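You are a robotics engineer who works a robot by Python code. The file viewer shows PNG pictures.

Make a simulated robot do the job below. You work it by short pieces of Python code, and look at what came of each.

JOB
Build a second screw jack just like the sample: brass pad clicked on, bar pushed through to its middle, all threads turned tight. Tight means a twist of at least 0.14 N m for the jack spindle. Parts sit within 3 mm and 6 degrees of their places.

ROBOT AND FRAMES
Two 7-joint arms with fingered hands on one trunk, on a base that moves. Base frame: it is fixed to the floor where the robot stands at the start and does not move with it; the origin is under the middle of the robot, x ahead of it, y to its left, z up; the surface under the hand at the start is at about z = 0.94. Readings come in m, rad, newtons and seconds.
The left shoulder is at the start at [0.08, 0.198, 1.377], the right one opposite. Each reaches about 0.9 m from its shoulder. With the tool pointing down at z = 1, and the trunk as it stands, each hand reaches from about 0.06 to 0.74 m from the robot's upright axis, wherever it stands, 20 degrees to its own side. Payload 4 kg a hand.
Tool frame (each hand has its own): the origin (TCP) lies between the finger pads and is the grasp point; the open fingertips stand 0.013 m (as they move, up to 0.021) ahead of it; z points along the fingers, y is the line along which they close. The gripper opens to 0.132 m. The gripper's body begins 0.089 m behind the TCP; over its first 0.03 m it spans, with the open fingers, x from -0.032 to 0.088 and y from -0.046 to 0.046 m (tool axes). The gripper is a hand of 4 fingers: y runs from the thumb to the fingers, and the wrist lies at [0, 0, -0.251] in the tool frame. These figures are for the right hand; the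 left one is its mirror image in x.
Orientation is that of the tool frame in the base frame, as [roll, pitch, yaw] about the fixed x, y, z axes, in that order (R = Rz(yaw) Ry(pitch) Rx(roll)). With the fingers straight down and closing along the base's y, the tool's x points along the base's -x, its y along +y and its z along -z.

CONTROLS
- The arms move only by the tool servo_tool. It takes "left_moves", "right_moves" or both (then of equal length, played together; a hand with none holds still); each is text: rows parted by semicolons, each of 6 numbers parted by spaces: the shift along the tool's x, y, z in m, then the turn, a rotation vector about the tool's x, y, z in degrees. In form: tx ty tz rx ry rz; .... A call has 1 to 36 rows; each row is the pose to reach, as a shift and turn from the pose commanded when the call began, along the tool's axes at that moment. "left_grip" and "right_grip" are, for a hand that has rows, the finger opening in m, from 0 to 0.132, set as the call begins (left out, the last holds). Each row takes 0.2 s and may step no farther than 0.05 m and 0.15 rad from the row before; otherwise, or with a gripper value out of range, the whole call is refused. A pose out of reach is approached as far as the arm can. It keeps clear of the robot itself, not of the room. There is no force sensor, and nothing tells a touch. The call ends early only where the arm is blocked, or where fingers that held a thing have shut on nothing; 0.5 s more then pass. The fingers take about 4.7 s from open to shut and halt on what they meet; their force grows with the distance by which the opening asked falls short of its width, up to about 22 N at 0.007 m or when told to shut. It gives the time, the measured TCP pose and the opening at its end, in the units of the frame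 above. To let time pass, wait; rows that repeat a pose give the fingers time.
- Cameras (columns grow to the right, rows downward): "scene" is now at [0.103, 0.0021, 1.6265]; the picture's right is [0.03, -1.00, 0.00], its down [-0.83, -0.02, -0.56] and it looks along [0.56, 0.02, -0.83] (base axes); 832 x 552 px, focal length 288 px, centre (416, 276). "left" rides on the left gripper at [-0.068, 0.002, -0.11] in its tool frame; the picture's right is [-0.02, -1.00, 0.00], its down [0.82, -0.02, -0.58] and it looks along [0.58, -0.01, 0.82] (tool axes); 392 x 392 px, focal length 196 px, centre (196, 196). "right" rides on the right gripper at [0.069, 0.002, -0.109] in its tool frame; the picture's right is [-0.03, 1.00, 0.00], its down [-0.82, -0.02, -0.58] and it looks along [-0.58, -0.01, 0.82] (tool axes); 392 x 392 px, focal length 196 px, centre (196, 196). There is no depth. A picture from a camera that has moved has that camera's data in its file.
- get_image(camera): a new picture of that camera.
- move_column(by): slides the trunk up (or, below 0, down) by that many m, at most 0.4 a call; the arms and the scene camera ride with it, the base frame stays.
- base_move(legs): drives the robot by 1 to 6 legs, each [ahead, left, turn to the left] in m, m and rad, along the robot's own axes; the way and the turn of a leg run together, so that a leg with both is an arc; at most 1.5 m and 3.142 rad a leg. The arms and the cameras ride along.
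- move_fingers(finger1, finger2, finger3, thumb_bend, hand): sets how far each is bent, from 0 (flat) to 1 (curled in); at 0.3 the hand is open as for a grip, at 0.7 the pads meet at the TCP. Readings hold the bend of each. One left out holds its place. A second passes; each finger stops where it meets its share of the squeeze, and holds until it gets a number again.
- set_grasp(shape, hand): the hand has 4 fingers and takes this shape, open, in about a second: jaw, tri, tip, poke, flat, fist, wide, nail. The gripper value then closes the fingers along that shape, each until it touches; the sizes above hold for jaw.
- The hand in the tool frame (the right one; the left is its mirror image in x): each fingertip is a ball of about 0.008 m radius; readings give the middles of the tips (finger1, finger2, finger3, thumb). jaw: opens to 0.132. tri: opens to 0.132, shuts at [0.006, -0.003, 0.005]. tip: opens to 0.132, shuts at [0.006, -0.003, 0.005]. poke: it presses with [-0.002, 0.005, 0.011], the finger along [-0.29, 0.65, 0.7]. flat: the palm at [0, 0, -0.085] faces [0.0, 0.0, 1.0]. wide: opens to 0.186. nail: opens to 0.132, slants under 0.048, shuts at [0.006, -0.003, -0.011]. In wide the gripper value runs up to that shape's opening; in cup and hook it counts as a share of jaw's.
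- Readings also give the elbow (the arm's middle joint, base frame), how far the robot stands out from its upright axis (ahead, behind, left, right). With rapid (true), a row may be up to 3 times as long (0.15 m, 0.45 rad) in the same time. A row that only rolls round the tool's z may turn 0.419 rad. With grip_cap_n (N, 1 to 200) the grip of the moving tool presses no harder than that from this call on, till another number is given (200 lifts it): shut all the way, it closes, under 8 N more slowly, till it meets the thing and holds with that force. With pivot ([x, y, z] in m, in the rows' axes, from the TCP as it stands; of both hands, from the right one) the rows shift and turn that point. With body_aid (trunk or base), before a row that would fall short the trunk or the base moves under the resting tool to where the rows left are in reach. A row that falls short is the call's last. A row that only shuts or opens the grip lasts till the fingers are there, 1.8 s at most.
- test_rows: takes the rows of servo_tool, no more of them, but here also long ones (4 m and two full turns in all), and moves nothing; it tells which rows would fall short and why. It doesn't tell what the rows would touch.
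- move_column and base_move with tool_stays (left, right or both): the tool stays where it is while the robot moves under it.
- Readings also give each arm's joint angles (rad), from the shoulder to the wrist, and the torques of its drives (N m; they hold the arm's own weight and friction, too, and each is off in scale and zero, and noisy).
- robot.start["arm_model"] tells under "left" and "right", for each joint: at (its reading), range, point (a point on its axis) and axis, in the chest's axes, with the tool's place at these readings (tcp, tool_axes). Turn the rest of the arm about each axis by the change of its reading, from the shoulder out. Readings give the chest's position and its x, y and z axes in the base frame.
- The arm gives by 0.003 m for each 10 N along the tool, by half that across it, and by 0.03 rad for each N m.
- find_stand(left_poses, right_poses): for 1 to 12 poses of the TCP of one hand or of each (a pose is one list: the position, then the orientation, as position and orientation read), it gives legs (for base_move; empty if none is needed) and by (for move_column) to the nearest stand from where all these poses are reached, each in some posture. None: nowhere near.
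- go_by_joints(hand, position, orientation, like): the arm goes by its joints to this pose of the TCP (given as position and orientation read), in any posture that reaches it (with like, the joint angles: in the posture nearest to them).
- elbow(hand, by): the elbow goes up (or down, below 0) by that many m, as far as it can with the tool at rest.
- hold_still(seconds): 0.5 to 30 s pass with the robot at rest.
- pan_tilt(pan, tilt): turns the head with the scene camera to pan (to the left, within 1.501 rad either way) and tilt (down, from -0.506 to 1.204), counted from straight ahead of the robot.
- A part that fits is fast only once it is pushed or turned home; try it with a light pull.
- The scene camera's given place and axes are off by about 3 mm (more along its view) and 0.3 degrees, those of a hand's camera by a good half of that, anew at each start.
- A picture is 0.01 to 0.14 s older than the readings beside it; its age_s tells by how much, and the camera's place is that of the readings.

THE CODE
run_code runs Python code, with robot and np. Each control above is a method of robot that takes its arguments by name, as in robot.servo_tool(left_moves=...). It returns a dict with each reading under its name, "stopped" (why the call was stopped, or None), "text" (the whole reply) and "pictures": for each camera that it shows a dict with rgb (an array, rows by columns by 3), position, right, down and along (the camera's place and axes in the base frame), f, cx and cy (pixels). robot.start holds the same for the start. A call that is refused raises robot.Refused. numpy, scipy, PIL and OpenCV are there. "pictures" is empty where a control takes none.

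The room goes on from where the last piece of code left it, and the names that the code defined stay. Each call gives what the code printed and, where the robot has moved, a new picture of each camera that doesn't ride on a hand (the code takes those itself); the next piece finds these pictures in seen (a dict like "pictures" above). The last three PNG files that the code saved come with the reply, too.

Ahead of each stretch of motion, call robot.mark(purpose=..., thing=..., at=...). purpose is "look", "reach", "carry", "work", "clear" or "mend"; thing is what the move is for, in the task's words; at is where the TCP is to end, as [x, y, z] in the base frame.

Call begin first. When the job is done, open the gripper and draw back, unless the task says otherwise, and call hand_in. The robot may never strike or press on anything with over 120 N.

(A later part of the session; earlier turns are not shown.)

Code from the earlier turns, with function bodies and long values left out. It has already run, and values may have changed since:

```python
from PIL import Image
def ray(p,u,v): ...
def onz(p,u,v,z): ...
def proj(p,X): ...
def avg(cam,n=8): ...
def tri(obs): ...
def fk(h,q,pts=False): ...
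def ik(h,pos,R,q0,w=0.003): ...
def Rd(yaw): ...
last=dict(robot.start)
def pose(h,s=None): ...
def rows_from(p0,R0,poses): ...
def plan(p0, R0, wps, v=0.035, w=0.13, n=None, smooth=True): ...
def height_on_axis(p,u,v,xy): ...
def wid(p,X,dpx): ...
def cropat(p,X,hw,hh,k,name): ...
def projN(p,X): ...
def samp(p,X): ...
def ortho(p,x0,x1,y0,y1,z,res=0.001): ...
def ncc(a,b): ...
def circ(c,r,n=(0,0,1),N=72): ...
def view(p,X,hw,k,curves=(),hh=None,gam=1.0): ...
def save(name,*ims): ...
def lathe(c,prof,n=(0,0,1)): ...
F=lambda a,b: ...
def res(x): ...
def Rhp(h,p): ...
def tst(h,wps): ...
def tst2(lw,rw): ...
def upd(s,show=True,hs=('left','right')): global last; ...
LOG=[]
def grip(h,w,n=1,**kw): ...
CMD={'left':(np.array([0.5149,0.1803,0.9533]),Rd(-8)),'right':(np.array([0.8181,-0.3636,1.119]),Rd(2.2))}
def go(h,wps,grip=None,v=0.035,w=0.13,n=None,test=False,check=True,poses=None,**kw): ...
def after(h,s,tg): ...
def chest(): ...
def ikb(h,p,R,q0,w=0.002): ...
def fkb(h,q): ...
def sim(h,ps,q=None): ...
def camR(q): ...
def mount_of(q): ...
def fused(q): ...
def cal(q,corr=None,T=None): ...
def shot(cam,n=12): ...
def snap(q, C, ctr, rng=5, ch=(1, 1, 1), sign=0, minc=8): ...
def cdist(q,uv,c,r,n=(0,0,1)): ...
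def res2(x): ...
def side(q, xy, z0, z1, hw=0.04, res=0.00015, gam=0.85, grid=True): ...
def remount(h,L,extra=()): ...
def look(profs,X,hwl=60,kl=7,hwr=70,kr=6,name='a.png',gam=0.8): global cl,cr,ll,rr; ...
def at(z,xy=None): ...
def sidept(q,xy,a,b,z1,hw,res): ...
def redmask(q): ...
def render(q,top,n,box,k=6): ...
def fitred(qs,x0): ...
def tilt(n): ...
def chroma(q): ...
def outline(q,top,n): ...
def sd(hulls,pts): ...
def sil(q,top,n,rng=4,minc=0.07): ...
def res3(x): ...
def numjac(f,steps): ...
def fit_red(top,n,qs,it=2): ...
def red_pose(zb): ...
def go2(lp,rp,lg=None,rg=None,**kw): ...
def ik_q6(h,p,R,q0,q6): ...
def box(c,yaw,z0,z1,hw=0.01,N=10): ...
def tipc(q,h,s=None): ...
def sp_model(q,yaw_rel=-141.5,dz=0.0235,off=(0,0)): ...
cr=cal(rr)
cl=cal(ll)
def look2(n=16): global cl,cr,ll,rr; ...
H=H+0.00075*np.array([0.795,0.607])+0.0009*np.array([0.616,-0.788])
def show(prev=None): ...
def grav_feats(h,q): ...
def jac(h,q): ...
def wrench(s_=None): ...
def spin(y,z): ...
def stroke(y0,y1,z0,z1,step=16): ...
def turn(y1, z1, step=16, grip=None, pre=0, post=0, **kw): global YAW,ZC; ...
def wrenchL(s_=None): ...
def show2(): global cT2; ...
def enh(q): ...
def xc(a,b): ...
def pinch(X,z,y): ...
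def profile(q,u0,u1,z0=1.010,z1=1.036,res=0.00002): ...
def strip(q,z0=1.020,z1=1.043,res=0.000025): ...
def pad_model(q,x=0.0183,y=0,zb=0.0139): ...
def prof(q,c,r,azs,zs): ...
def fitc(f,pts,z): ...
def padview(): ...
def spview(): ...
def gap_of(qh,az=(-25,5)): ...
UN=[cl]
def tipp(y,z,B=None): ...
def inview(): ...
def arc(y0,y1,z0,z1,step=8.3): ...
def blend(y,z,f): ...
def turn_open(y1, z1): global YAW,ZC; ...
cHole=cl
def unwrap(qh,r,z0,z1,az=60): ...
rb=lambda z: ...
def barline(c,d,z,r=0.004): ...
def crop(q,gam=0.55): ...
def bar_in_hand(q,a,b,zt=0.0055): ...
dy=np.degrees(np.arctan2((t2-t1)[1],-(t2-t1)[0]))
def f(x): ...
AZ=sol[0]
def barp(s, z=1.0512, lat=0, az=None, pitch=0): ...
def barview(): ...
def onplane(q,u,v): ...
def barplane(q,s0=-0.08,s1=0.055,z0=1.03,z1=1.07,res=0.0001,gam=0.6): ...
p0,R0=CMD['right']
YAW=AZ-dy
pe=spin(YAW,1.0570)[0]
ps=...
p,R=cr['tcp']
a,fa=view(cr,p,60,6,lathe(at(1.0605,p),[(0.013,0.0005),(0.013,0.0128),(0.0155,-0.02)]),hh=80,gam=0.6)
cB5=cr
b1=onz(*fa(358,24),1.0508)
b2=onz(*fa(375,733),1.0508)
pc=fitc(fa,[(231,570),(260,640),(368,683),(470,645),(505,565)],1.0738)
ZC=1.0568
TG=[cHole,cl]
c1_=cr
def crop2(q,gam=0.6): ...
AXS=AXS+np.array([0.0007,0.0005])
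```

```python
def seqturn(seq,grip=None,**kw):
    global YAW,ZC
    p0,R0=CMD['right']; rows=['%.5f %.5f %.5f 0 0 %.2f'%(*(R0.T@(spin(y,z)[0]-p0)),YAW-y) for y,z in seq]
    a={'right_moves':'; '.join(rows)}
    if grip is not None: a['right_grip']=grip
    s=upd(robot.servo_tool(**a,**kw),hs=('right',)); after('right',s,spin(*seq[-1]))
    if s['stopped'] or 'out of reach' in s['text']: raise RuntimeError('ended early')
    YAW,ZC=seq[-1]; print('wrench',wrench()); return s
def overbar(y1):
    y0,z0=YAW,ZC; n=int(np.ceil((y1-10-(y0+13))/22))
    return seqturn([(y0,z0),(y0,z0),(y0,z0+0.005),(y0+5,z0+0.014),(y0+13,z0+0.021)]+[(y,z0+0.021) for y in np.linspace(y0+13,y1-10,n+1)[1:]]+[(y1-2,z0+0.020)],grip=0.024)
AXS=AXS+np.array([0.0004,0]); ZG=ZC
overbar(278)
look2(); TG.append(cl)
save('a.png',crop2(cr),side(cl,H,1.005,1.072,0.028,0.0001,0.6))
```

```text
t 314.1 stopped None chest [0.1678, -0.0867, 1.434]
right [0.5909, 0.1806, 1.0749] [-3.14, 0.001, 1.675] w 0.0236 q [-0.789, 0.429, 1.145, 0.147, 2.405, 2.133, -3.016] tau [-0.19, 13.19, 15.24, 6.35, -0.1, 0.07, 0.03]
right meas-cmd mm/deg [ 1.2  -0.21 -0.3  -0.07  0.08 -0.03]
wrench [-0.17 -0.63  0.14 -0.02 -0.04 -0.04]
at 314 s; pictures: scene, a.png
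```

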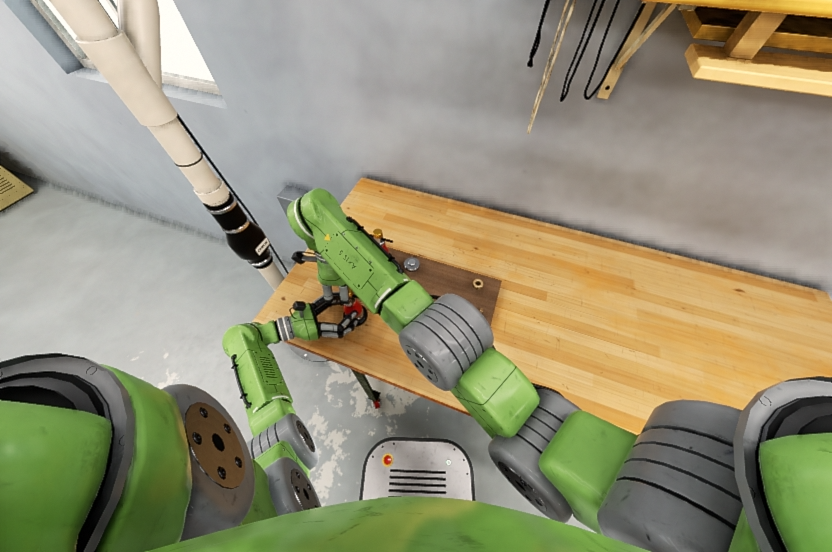

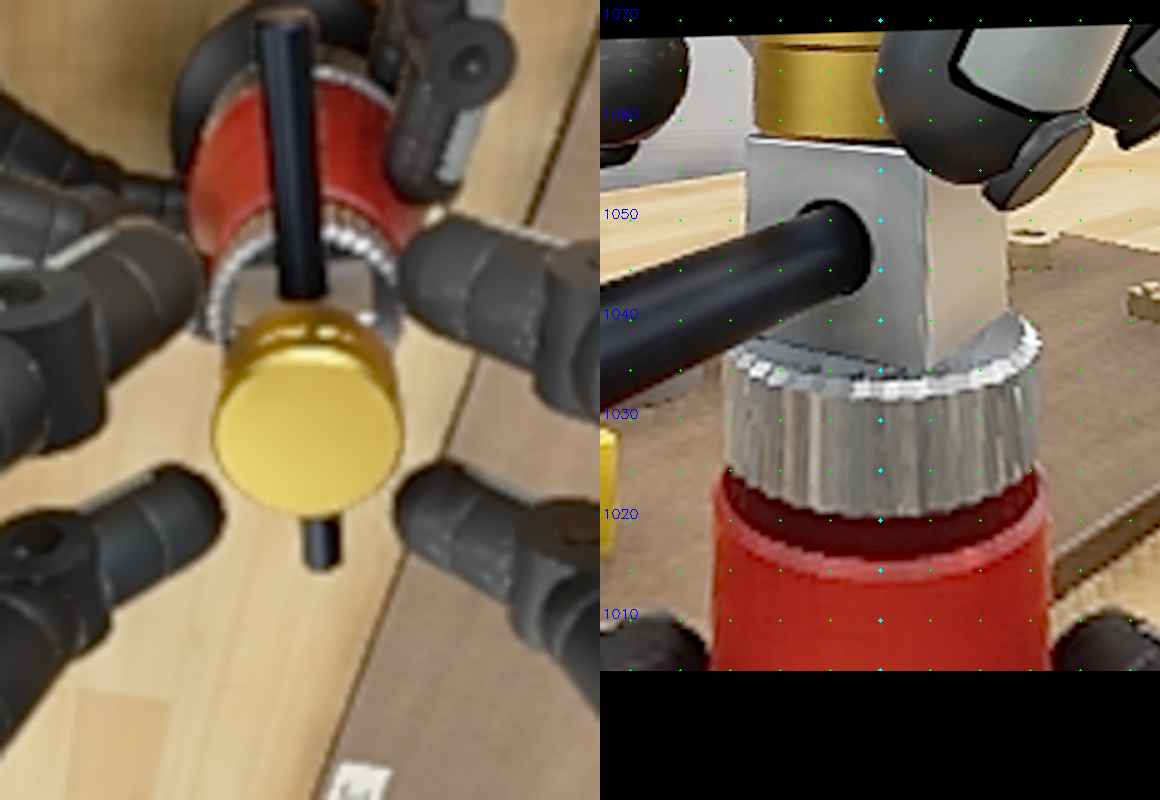

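```python
seqturn([(278,ZG+0.014),(278,ZG+0.005),(278,ZG)])
turn(218,ZC-0.00035,step=14,grip=0.0,pre=4)
look2(); TG.append(cl)
if abs(last['right_joint torques'][6])<0.22:
    turn(-82,ZC-0.0017,step=18); print(last['right_fingertips'])
    look2(); TG.append(cl)
save('b.png',*[side(x,H,1.005,1.072,0.028,0.0001,0.6) for x in TG[-3:]])
save('a.png',crop2(cr))
```

```text
t 315.3 stopped None chest [0.1682, -0.0869, 1.4312]
right [0.5903, 0.1795, 1.0545] [-3.138, 0.003, 1.708] w 0.0236 q [-0.787, 0.429, 1.134, 0.099, 2.452, 2.051, -3.002] tau [-0.26, 13.35, 14.99, 6.5, 0.01, -0.03, 0.02]
right meas-cmd mm/deg [ 0.6  -1.31 -0.7  -0.2   0.18 -0.14]
wrench [ 0.16  0.38 -0.34 -0.01 -0.01 -0.03]
t 318.8 stopped None chest [0.1676, -0.086, 1.4275]
right [0.5903, 0.1817, 1.054] [3.139, 0.002, 0.664] w 0.0031 q [-0.789, 0.408, 0.977, 0.394, 2.34, 2.232, -2.063] tau [-1.97, 12.77, 15.94, 6.77, 0.44, 0.96, 0.12]
right meas-cmd mm/deg [ 0.64  0.98 -0.85 -0.19 -0.    0.04]
wrench [-4.46 -1.75  2.65 -0.04 -0.12 -0.13]
t 322.9 stopped None chest [0.1678, -0.0859, 1.4275]
right [0.5918, 0.1804, 1.0517] [3.138, 0.005, 1.707] w 0.0033 q [-0.791, 0.675, 0.14, 1.196, 1.995, 2.69, 2.833] tau [-1.6, 12.99, 13.95, 6.36, 0.6, 0.85, -0.01]
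right meas-cmd mm/deg [ 2.1  -0.41 -1.45 -0.26 -0.24 -0.2 ]
wrench [-4.31 -1.7   1.68  0.03 -0.02  0.  ]
[[0.0184, 0.0093, 0.0061], [-0.0178, 0.0091, 0.0049], [-0.0178, -0.0095, 0.005], [0.0187, -0.0075, 0.0049]]
at 323 s; pictures: scene, b.png, a.png
```

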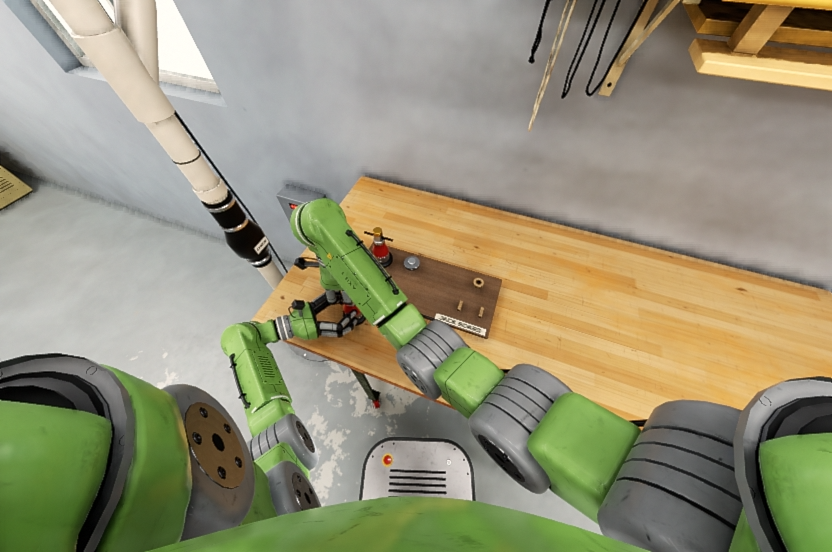

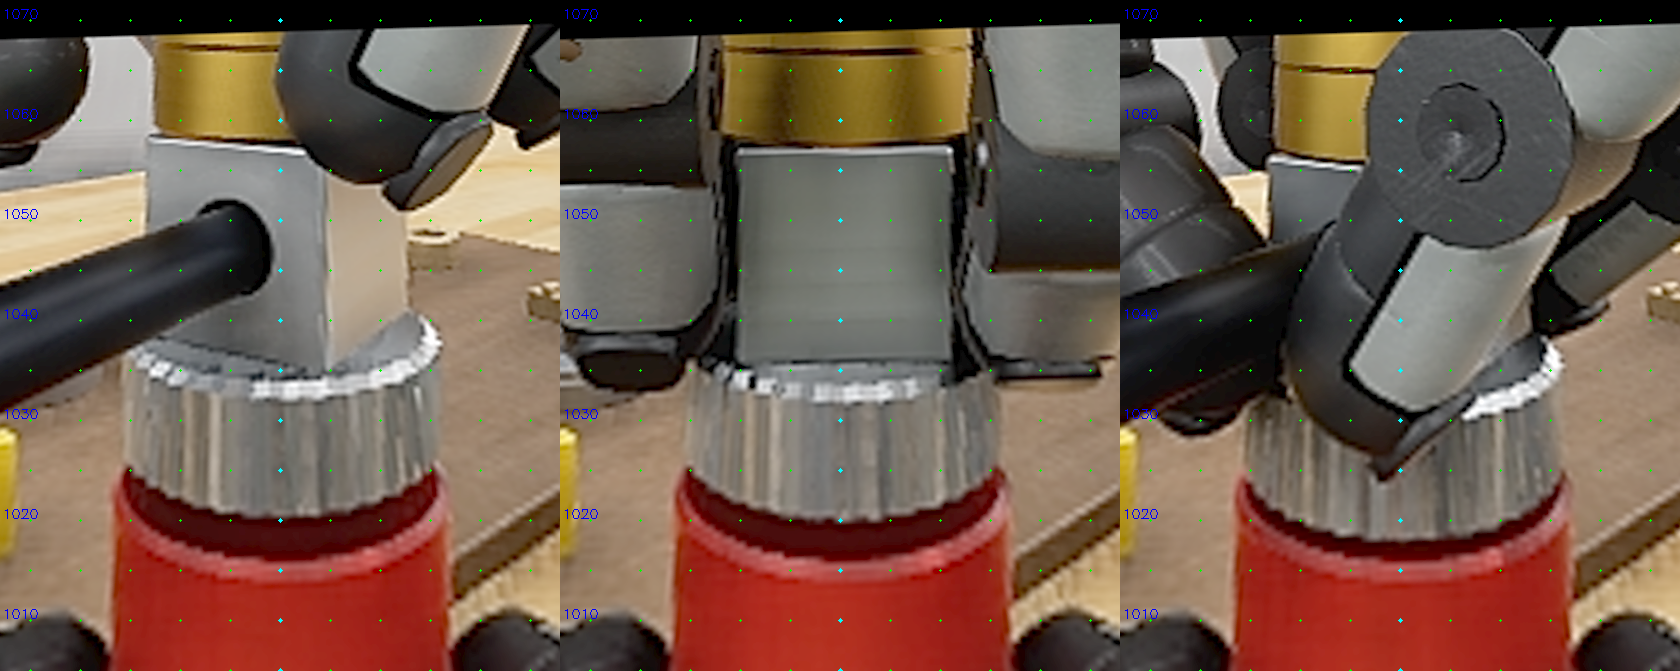

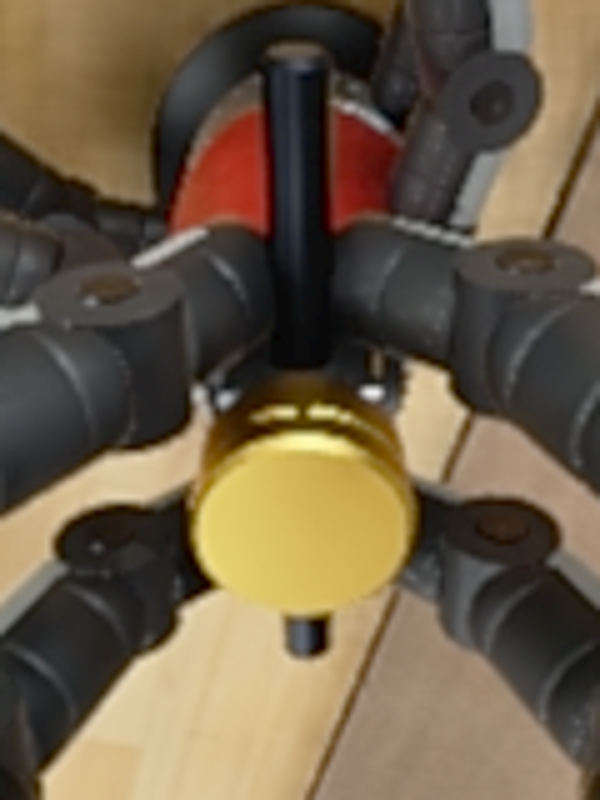

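```python
AXS=AXS+np.array([0.0006,0.0003]); ZG=ZC-0.0002
overbar(278)
seqturn([(278,ZG+0.014),(278,ZG+0.005),(278,ZG)])
turn(188,ZC-0.0006,step=15,grip=0.0,pre=4)
look2(); TG.append(cl)
def gapm(qh):
    zs=np.arange(1.0225,1.031,0.00002); a0=np.arctan2(qh['position'][1]-H[1],qh['position'][0]-H[0])
    pr=prof(qh,H,0.016,a0+np.radians(np.linspace(-15,15,21)),zs); r_=pr[:,0]; i0=np.argmin(r_)
    return round(1000*(zs[i0+np.argmax(np.gradient(pr[:,1])[i0:])]-zs[np.argmin(np.gradient(r_)[:i0+1])]),2)
print([gapm(x) for x in TG[-4:]])
save('b.png',*[side(x,H,1.005,1.072,0.028,0.0001,0.6) for x in TG[-2:]])
```

```text
t 328.8 stopped None chest [0.1677, -0.0866, 1.4307]
right [0.5893, 0.1808, 1.0724] [-3.141, 0.002, 1.676] w 0.024 q [-0.789, 0.426, 1.147, 0.15, 2.4, 2.138, -3.019] tau [-0.22, 13.63, 15.3, 6.21, -0.09, 0.01, 0.0]
right meas-cmd mm/deg [-1.   -0.31 -0.75 -0.12  0.02  0.03]
wrench [-0.   -0.36  0.17 -0.03 -0.03 -0.01]
t 329.9 stopped None chest [0.1675, -0.0867, 1.4325]
right [0.5907, 0.1804, 1.0527] [-3.141, 0.003, 1.708] w 0.024 q [-0.789, 0.424, 1.131, 0.105, 2.452, 2.046, -2.998] tau [-0.28, 12.67, 15.38, 6.55, 0.03, -0.01, 0.01]
right meas-cmd mm/deg [ 0.4  -0.71 -0.25 -0.17  0.01 -0.14]
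wrench [-0.02  0.21 -0.41  0.02 -0.02 -0.02]
t 333.6 stopped None chest [0.1685, -0.0865, 1.4278]
right [0.5914, 0.1799, 1.0513] [3.138, 0.004, 0.142] w 0.0054 q [-0.787, 0.417, 0.892, 0.503, 2.309, 2.286, -1.578] tau [-0.49, 13.02, 16.1, 6.55, 0.36, 0.16, 0.03]
right meas-cmd mm/deg [ 1.19 -1.1  -1.05 -0.24  0.2   0.14]
wrench [-0.82  0.94 -0.03  0.07  0.05 -0.04]
[np.float64(3.74), np.float64(3.5), np.float64(1.84), np.float64(1.3)]
at 334 s; pictures: scene, b.png
```

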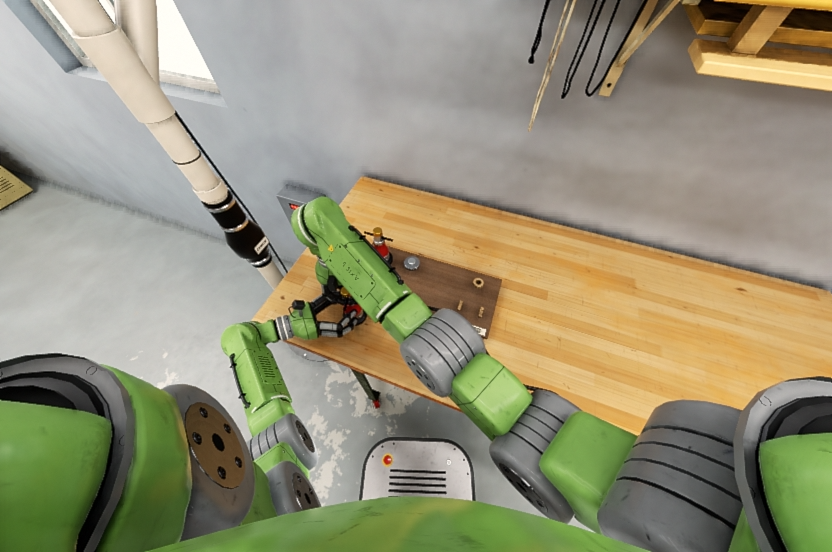

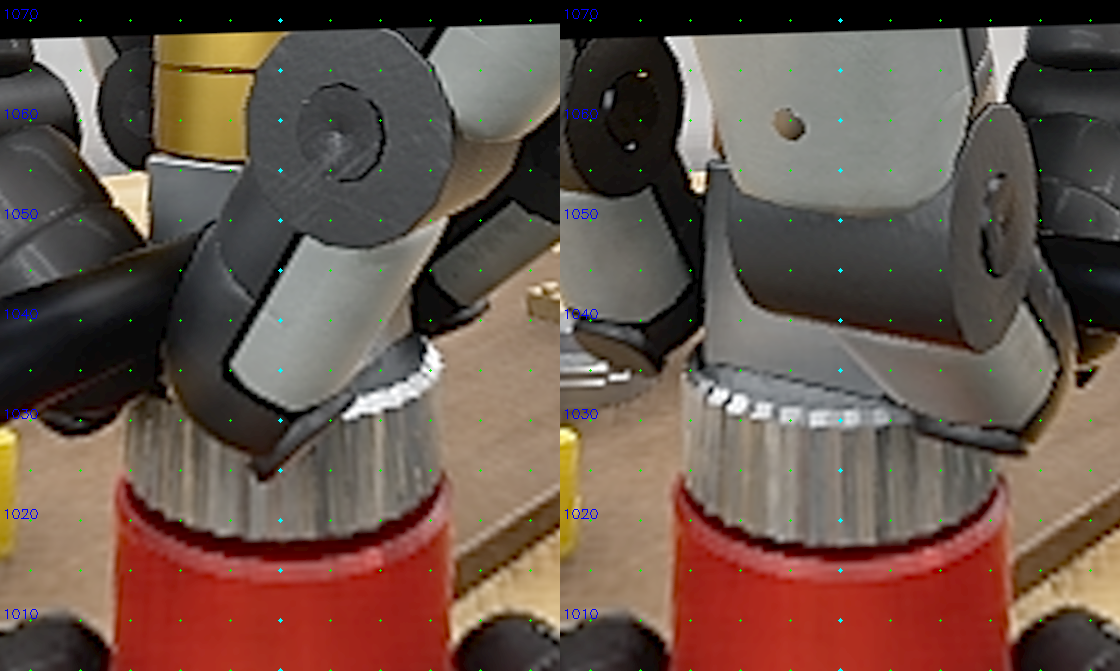

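```python
for i in range(7):
    d_=30 if last['right_joint torques'][6]<0.13 else 12
    turn(YAW-d_,ZC-0.002*d_/360,step=10)
    look2(); TG.append(cl); print('yaw',YAW,'gap',gapm(cl),last['right_fingertips'])
    if last['right_joint torques'][6]>0.25: break
save('b.png',*[side(x,H,1.005,1.072,0.028,0.0001,0.6) for x in TG[-3:]])
save('a.png',crop2(cr))
```

```text
t 334.9 stopped None chest [0.1688, -0.0863, 1.4277]
right [0.5913, 0.1802, 1.0512] [3.137, 0.0, -0.379] w 0.0054 q [-0.789, 0.433, 0.817, 0.593, 2.272, 2.34, -1.094] tau [-0.96, 14.44, 17.3, 7.06, 0.15, 0.48, 0.31]
right meas-cmd mm/deg [ 1.14 -0.81 -0.98 -0.24  0.1   0.28]
wrench [-1.97 -0.12  3.29 -0.02 -0.07 -0.31]
yaw 158 gap 1.38 [[0.0178, 0.0084, 0.005], [-0.0171, 0.0081, 0.0048], [-0.0185, -0.0101, 0.005], [0.0186, -0.0088, 0.0042]]
at 335 s; pictures: scene, b.png, a.png
```

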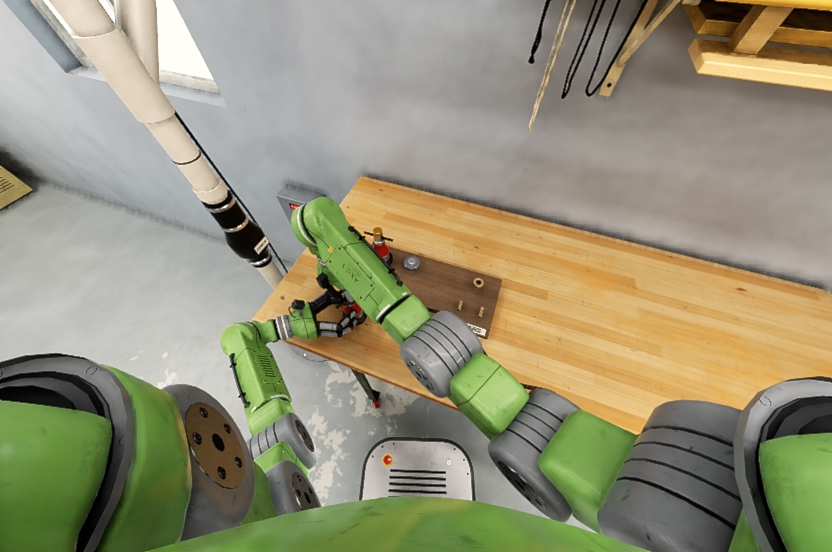

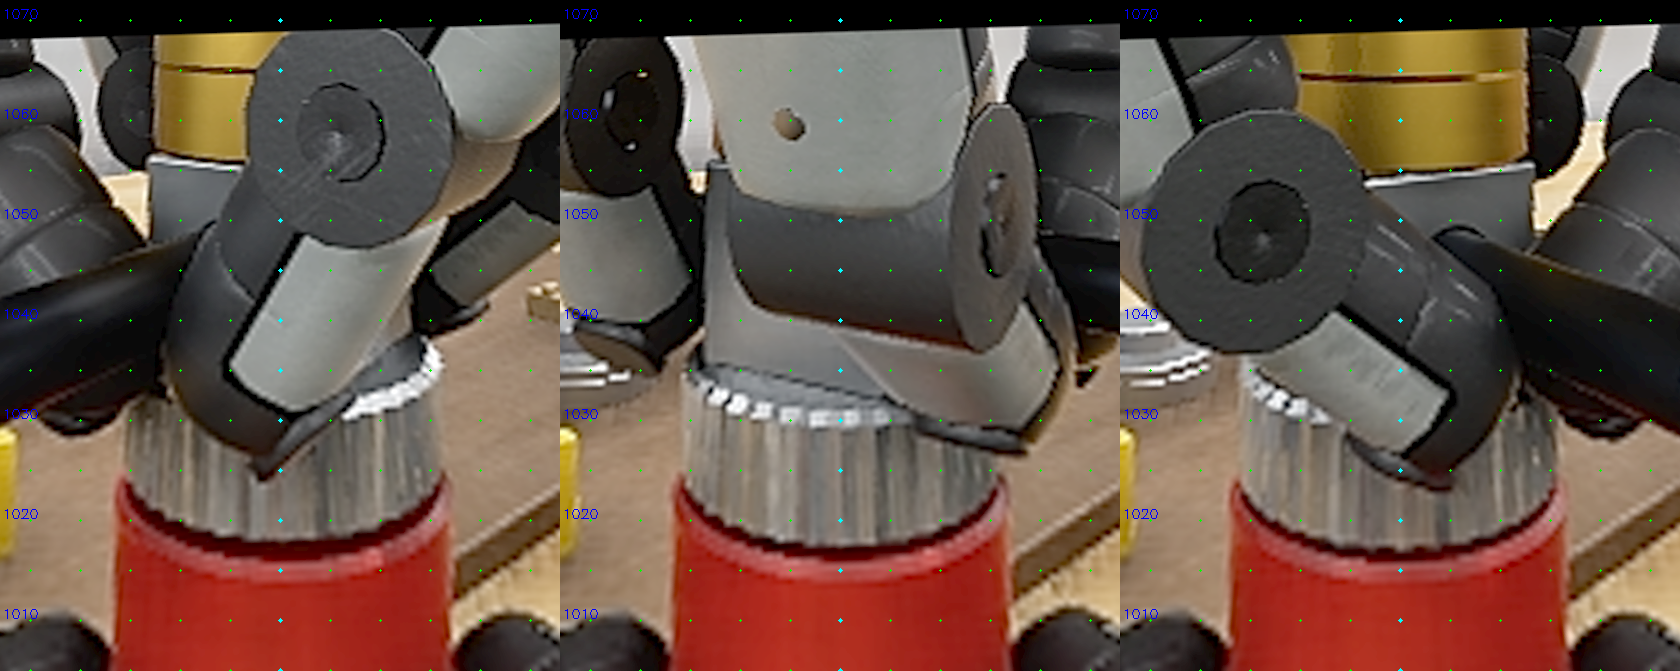

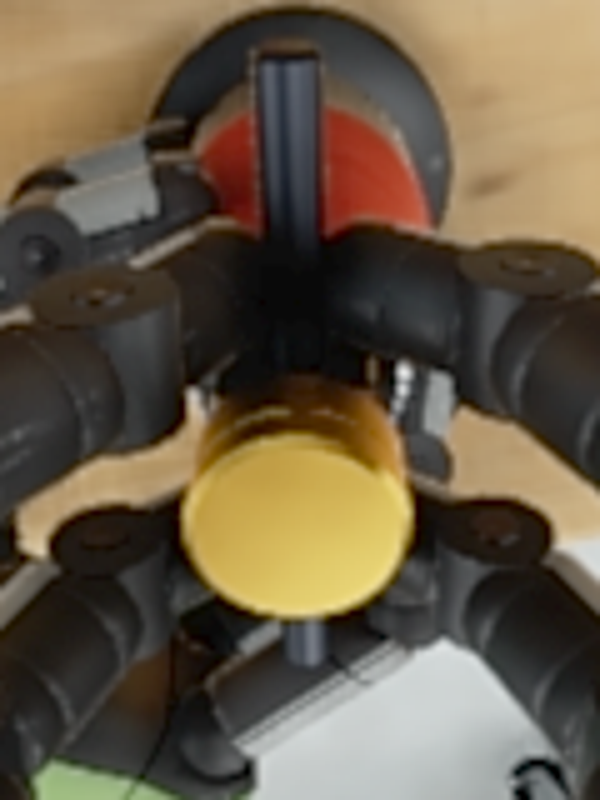

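```python
for s in LOG[-6:]: print(s['t'],s['right_joint torques'],s['left_joint torques'],s['left_position'],s['left_orientation'])
sc=shot('scene',30)
a,_=view(sc,[0.57,0.2,1.06],60,8,gam=0.7)
look2(30)
b=np.array(Image.fromarray(cl['rgb']).resize((960,960),Image.BICUBIC))
save('a.png',a,b)
save('b.png',np.array(Image.fromarray((255*(cr['rgb']/255.)**0.7).astype(np.uint8)).resize((960,960),Image.BICUBIC)))
```

```text
318.8 [-1.97, 12.77, 15.94, 6.77, 0.44, 0.96, 0.12] [-1.3, 5.57, 7.38, 4.59, -1.0, -0.09, -0.18] [0.5867, 0.1867, 0.9865] [-3.133, 1.371, 2.238]
322.9 [-1.6, 12.99, 13.95, 6.36, 0.6, 0.85, -0.01] [-1.46, 5.34, 7.51, 5.15, -0.99, 0.0, -0.26] [0.5866, 0.1868, 0.9865] [-3.128, 1.372, 2.245]
328.8 [-0.22, 13.63, 15.3, 6.21, -0.09, 0.01, 0.0] [-2.01, 5.63, 6.88, 5.04, -0.9, -0.36, -0.25] [0.5866, 0.1868, 0.9866] [-3.129, 1.372, 2.245]
329.9 [-0.28, 12.67, 15.38, 6.55, 0.03, -0.01, 0.01] [-1.72, 5.52, 6.6, 3.98, -0.97, -0.29, -0.3] [0.5867, 0.1868, 0.9866] [-3.126, 1.372, 2.246]
333.6 [-0.49, 13.02, 16.1, 6.55, 0.36, 0.16, 0.03] [-1.61, 5.48, 7.37, 4.47, -0.88, -0.12, -0.18] [0.5867, 0.1869, 0.9865] [-3.136, 1.369, 2.236]
334.9 [-0.96, 14.44, 17.3, 7.06, 0.15, 0.48, 0.31] [-1.72, 5.88, 7.1, 4.14, -0.82, -0.02, -0.13] [0.5867, 0.1869, 0.9866] [-3.136, 1.37, 2.231]
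origin 275 239 k 8
at 335 s; pictures: a.png, b.png
```

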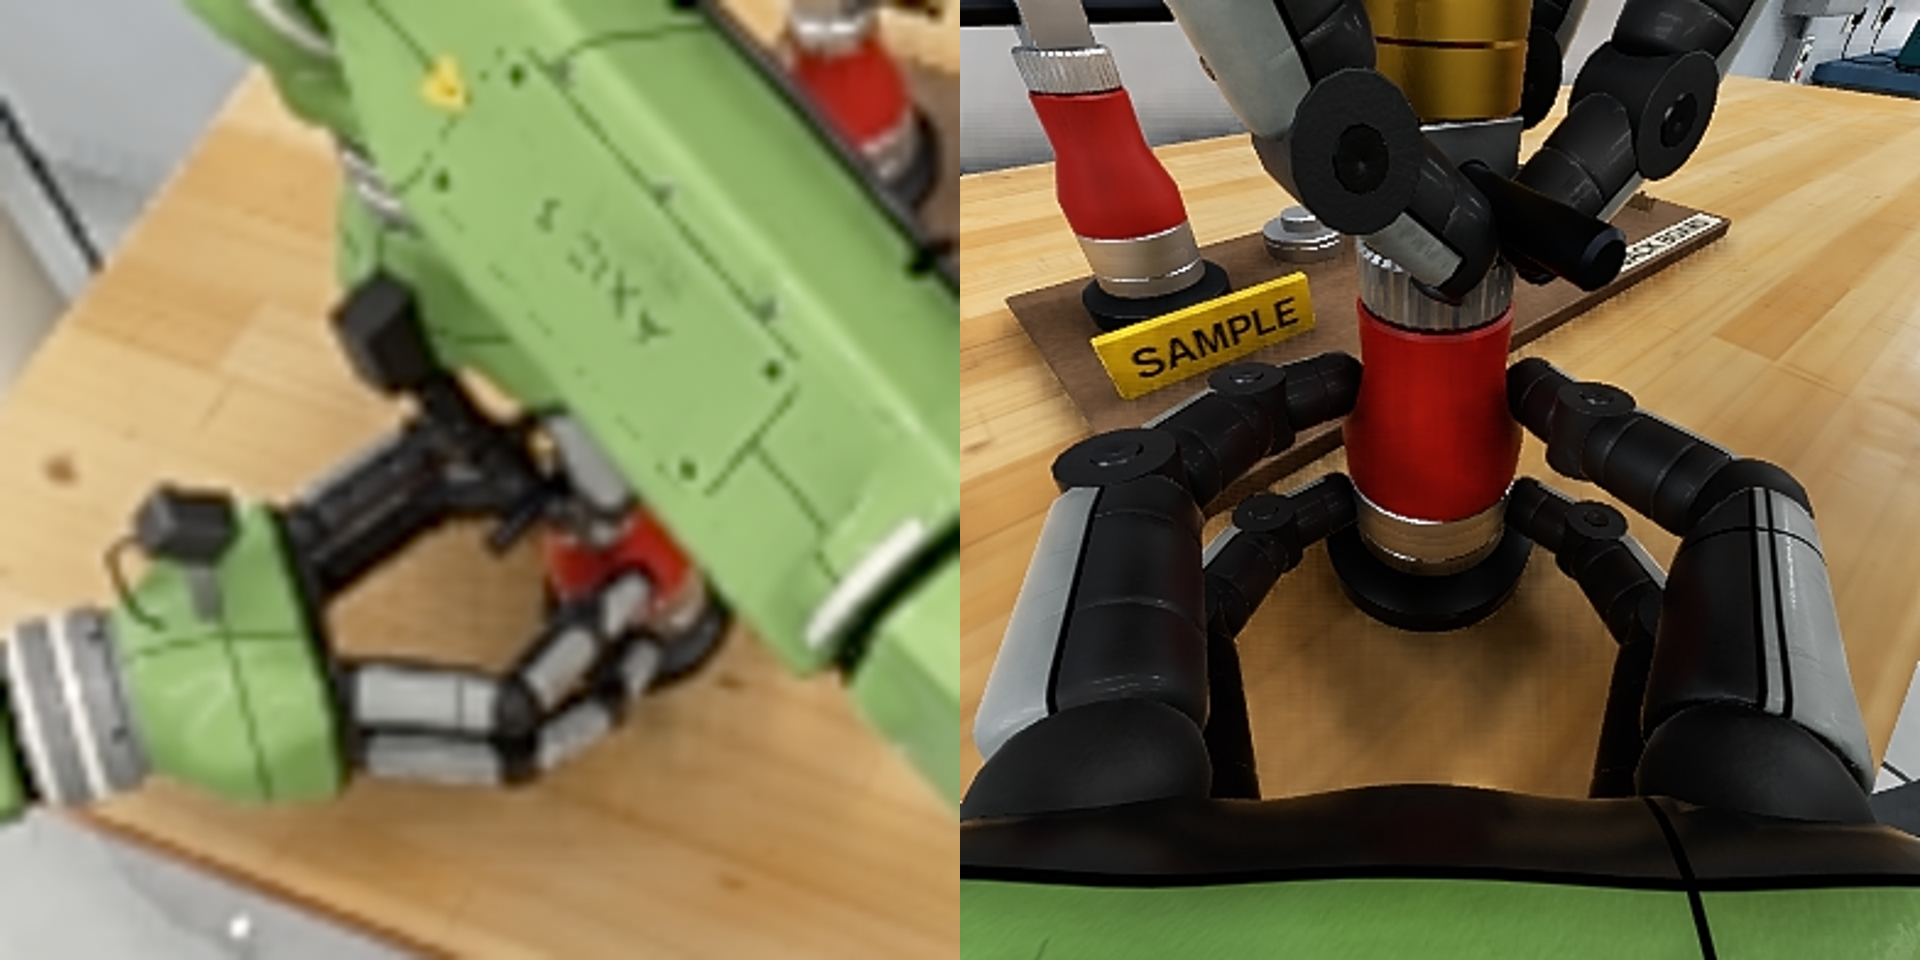

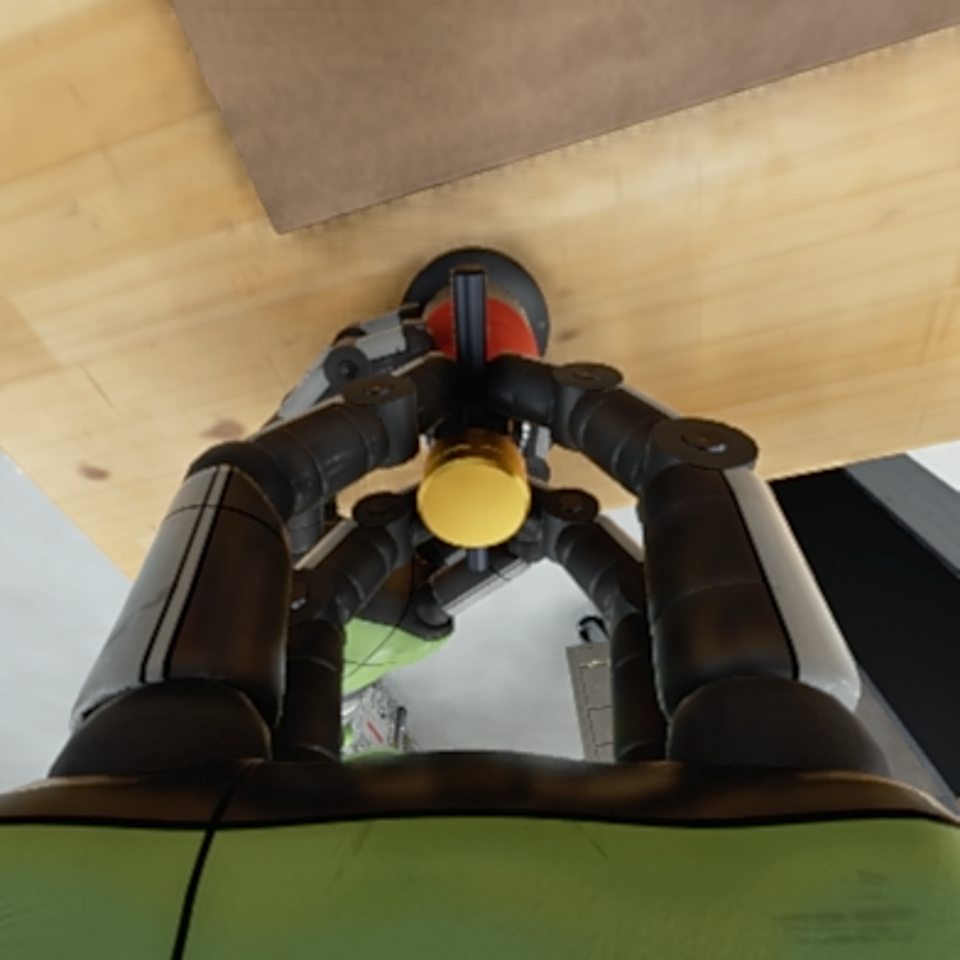

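```python
turn(YAW-5,ZC-0.0007,step=5)
look2(); TG.append(cl); print('yaw',YAW,'gap',gapm(cl),last['right_fingertips'],last['left_joint torques'])
save('a.png',crop2(cr),side(cl,H,1.005,1.072,0.028,0.0001,0.6))
```

```text
t 335.8 stopped None chest [0.1685, -0.0866, 1.4278]
right [0.5915, 0.1803, 1.0511] [3.141, 0.004, -0.461] w 0.0054 q [-0.785, 0.433, 0.803, 0.613, 2.272, 2.346, -1.018] tau [-1.01, 13.84, 15.85, 6.34, 0.02, 0.44, 0.52]
right meas-cmd mm/deg [ 1.35 -0.71 -0.38  0.07  0.22  0.59]
wrench [-1.46  0.71  0.69 -0.08 -0.1  -0.52]
yaw 153 gap 1.38 [[0.0178, 0.0084, 0.005], [-0.0171, 0.0081, 0.0048], [-0.0183, -0.0094, 0.0053], [0.019, -0.0087, 0.0046]] [-1.7, 5.89, 7.14, 4.41, -0.84, 0.05, -0.13]
at 336 s; pictures: scene, a.png
```

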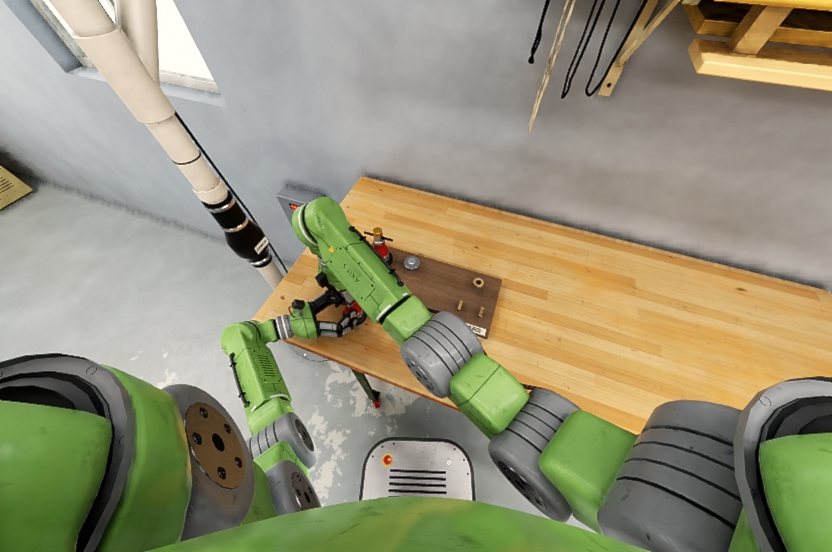

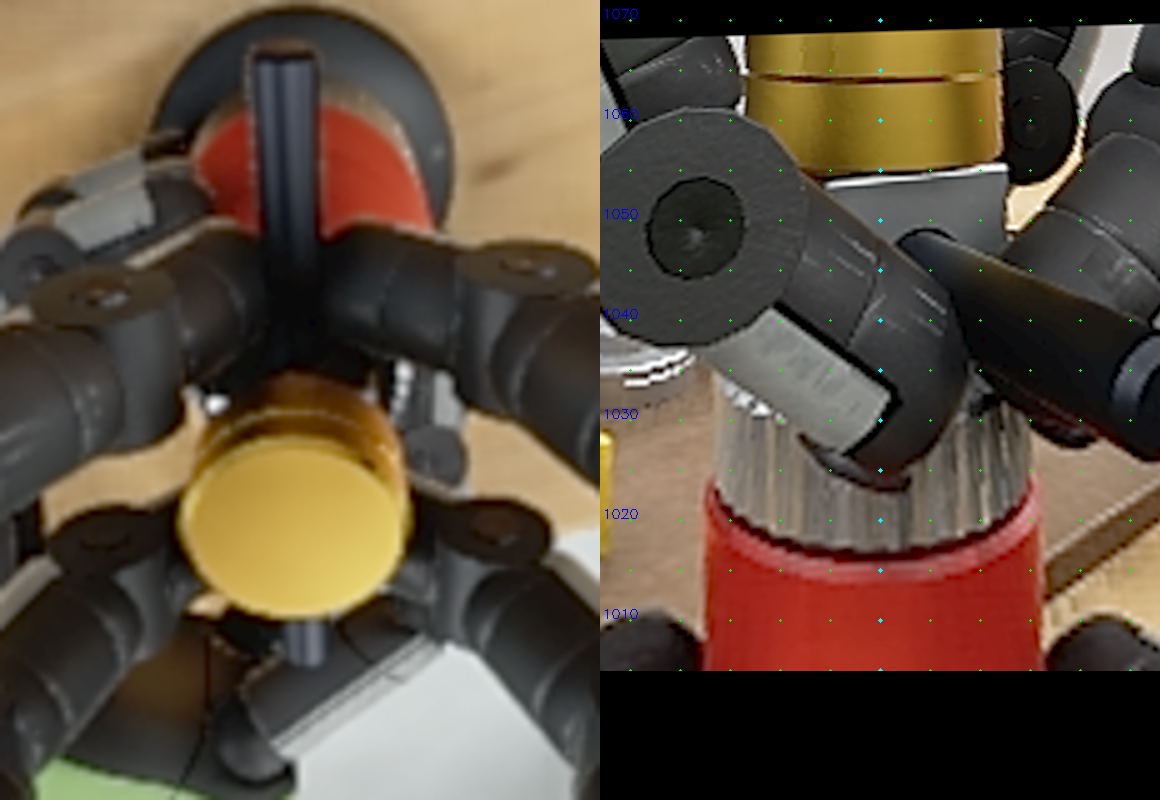

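```python
look2(40)
p,R=cB5['tcp']; a,fa=view(cB5,p,30,7,hh=72,gam=0.5)
def big(q,gam=0.5): return np.array(Image.fromarray((255*(q['rgb'][102:240,164:224]/255.)**gam).astype(np.uint8)).resize((480,1104),Image.BICUBIC))
save('a.png',big(cB5),big(cr))
```

```text
origin 164 114 k 7
at 336 s; pictures: a.png
```

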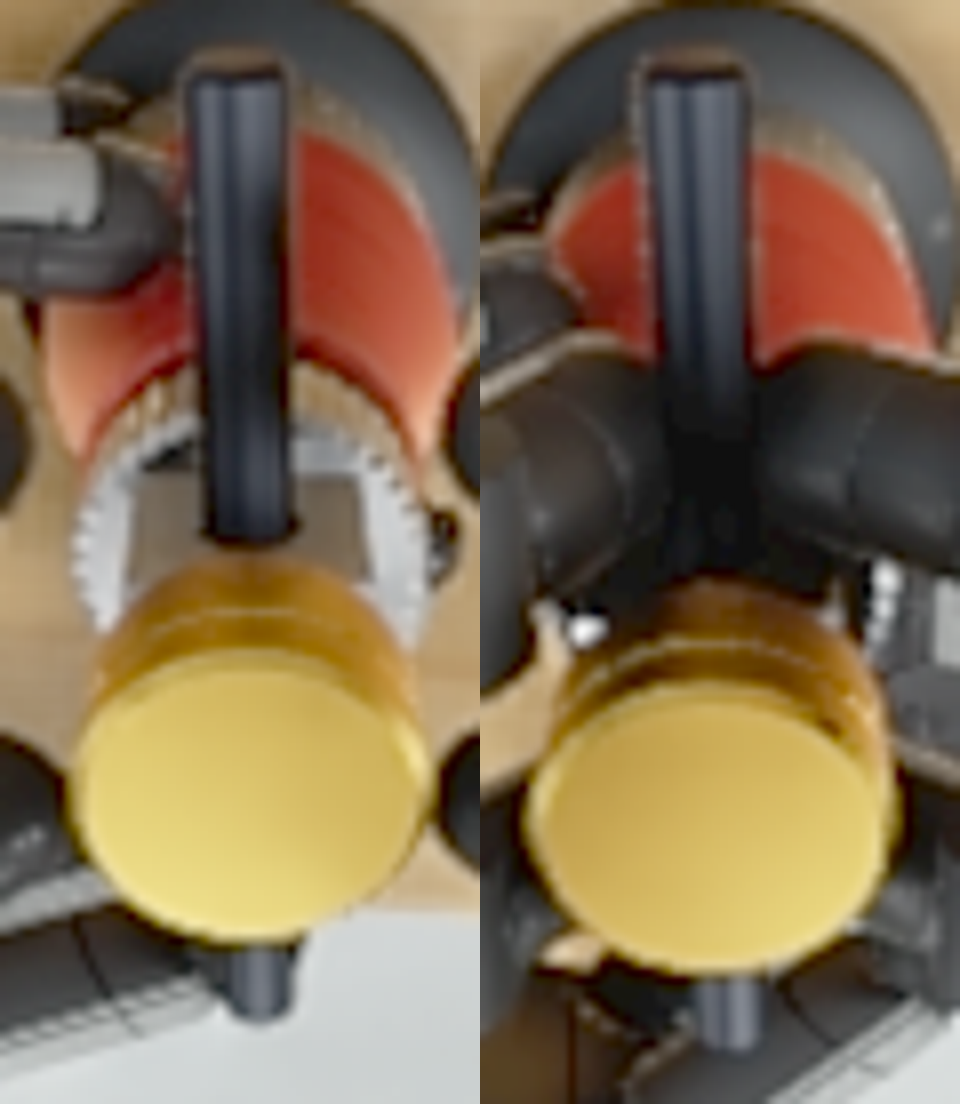

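```python
def P_(q,u,v,z):
    X=onz(q,164+u/8,102+v/8,z); p,R=q['tcp']; return R.T@(X-p)
for zt in (1.0535,1.0545,1.0555,1.0565):
    n_,m_,f_=P_(cB5,238,78,zt),P_(cB5,252,541,zt),P_(cB5,261,1022,zt); w=np.linalg.norm(P_(cB5,131,541,zt)-P_(cB5,370,541,zt))
    off=(n_[0]+f_[0])/2-(m_[0]-w/2)
    zp=zt-0.0036+0.0235; pc0=(P_(cB5,253,669,zp)+P_(cB5,255,938,zp))[0]/2
    print('before',zt,'cyl',round(n_[0]-f_[0],4),'w',round(w,4),'offset mm',round(off*1000,2),'pad-axis',round(1000*(pc0-(m_[0]-w/2)),2),'pad dia',round((P_(cB5,253,669,zp)-P_(cB5,255,938,zp))[0],4))
    for dz in (-0.0040,):
        n_,f_=P_(cr,695-480,78,zt+dz),P_(cr,729-480,1051,zt+dz); pc=(P_(cr,710-480,700,zp+dz)+P_(cr,715-480,970,zp+dz))[0]/2
        print('   now cyl',round(n_[0]-f_[0],4),'offset mm',round(1000*((n_[0]+f_[0])/2-(pc-(pc0-(m_[0]-w/2)))),2))
```

```text
before 1.0535 cyl 0.0905 w 0.0196 offset mm 0.12 pad-axis -2.89 pad dia 0.0257
   now cyl 0.0936 offset mm 0.83
before 1.0545 cyl 0.0897 w 0.0194 offset mm 0.12 pad-axis -2.73 pad dia 0.0254
   now cyl 0.0928 offset mm 0.81
before 1.0555 cyl 0.0889 w 0.0192 offset mm 0.12 pad-axis -2.57 pad dia 0.0251
   now cyl 0.0919 offset mm 0.8
before 1.0565 cyl 0.0882 w 0.019 offset mm 0.11 pad-axis -2.41 pad dia 0.0249
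   now cyl 0.0911 offset mm 0.78
at 336 s; pictures: none, as the robot has not moved
```

```python
robot.mark(purpose='clear',thing='bar',at=[0.60,0.02,1.12])
seqturn([(YAW+1.5,ZC),(YAW+3,ZC+0.0003),(YAW+3.5,ZC+0.0006),(YAW+3.5,ZC+0.001)],grip=0.028)
look2(40); cB6=cr; TG.append(cl)
save('a.png',big(cB5),big(cr),side(cl,H,1.005,1.072,0.028,0.00007,0.6))
```

```text
t 337.1 stopped None chest [0.1681, -0.0866, 1.4278]
right [0.5905, 0.1805, 1.0519] [3.135, 0.002, -0.411] w 0.028 q [-0.787, 0.44, 0.808, 0.597, 2.271, 2.344, -1.063] tau [-0.22, 13.32, 14.98, 6.11, -0.06, -0.07, 0.03]
right meas-cmd mm/deg [ 0.34 -0.51 -0.58 -0.3   0.26 -0.05]
wrench [ 0.2   0.44 -0.96 -0.01 -0.   -0.04]
at 337 s; pictures: scene, a.png
```

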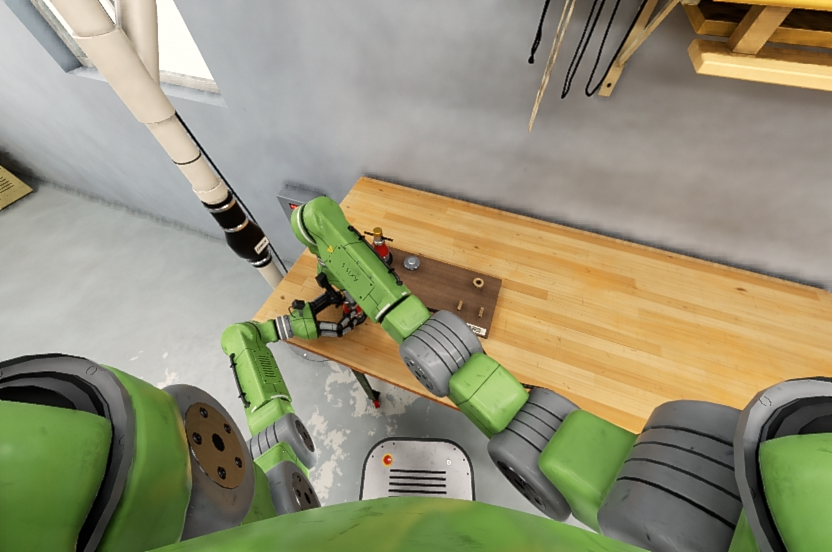

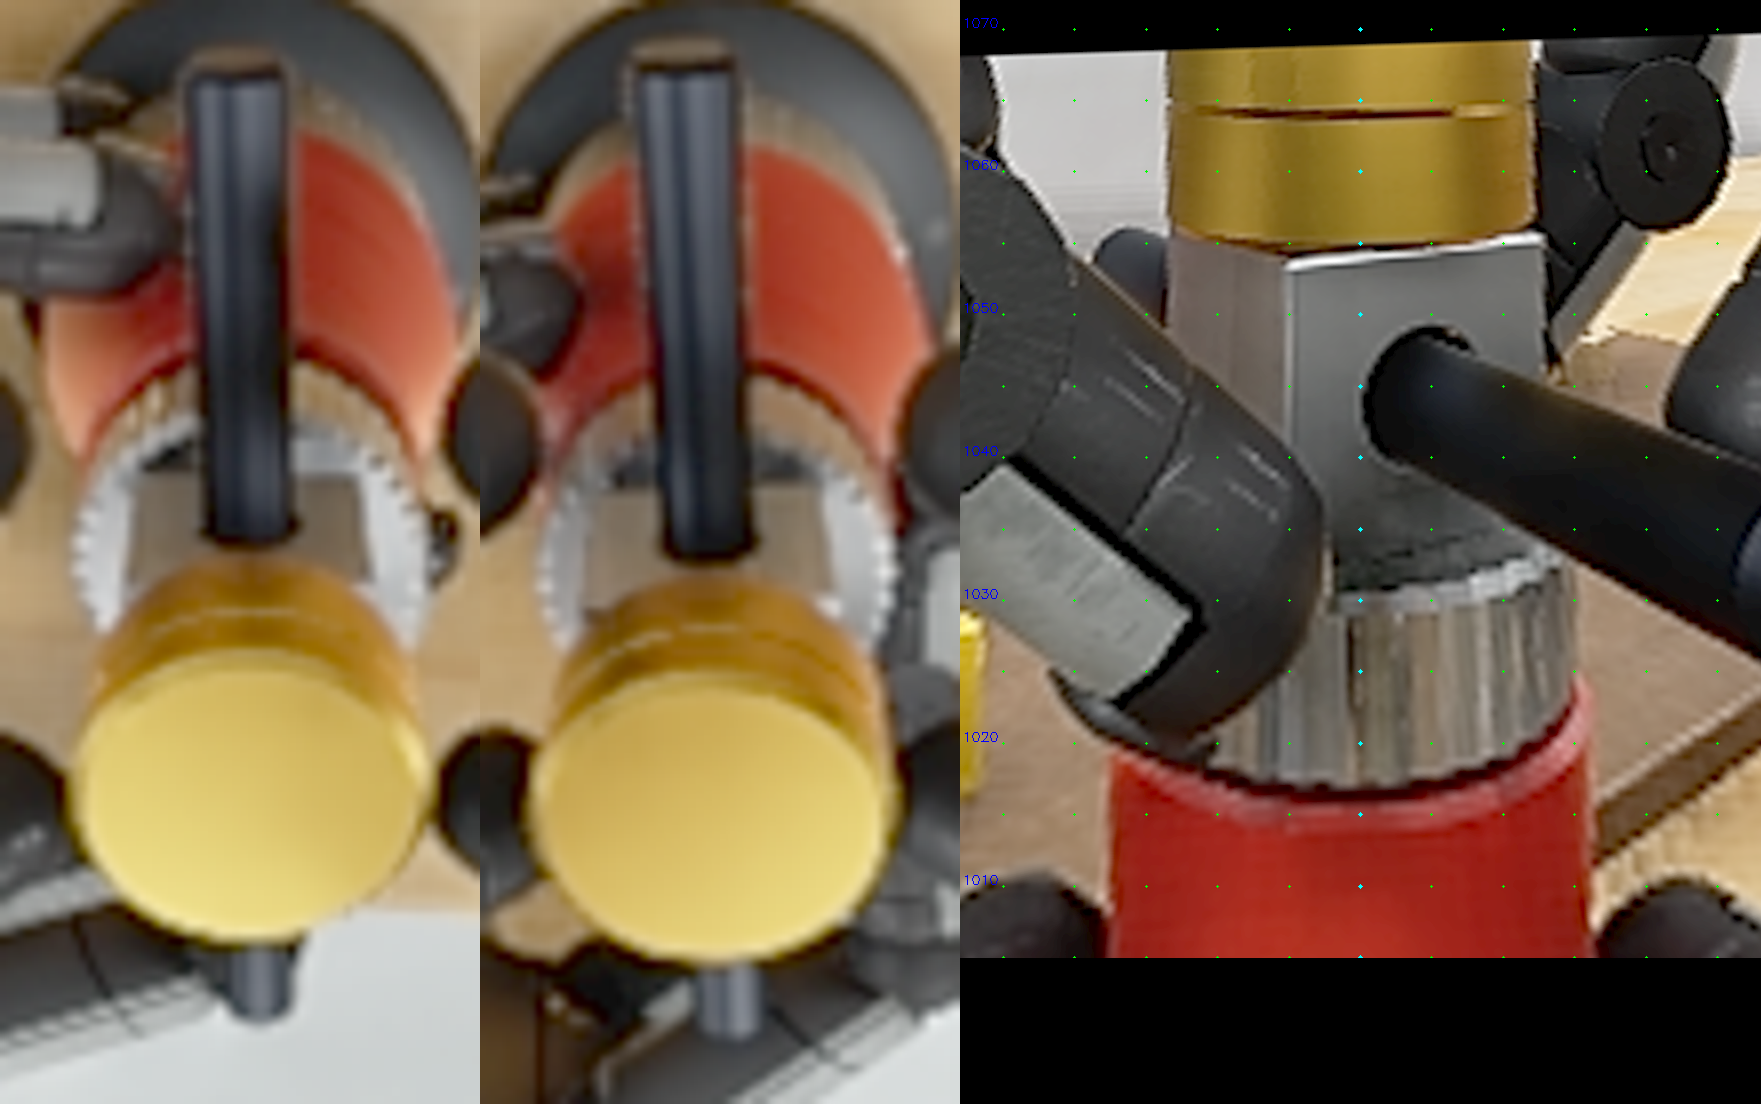

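```python
for zt in (1.0495,1.0505,1.0515,1.0525):
    n_,m_,f_=P_(cB6,685-480,70,zt),P_(cB6,710-480,559,zt),P_(cB6,728-480,1039,zt); w=np.linalg.norm(P_(cB6,585-480,561,zt)-P_(cB6,829-480,556,zt))
    print(zt,'cyl',round(n_[0]-f_[0],4),'w',round(w,4),'near out',round(n_[0]-m_[0],4),'offset mm',round(1000*((n_[0]+f_[0])/2-(m_[0]-w/2)),2))
b,fb=view(cl,[*H,1.045],80,7,hh=60,gam=0.5); save('a.png',b)
```

```text
1.0495 cyl 0.0932 w 0.0201 near out 0.0377 offset mm 1.08
1.0505 cyl 0.0924 w 0.0199 near out 0.0373 offset mm 1.07
1.0515 cyl 0.0916 w 0.0197 near out 0.037 offset mm 1.06
1.0525 cyl 0.0908 w 0.0195 near out 0.0367 offset mm 1.05
origin 115 16 k 7
at 337 s; pictures: a.png
```

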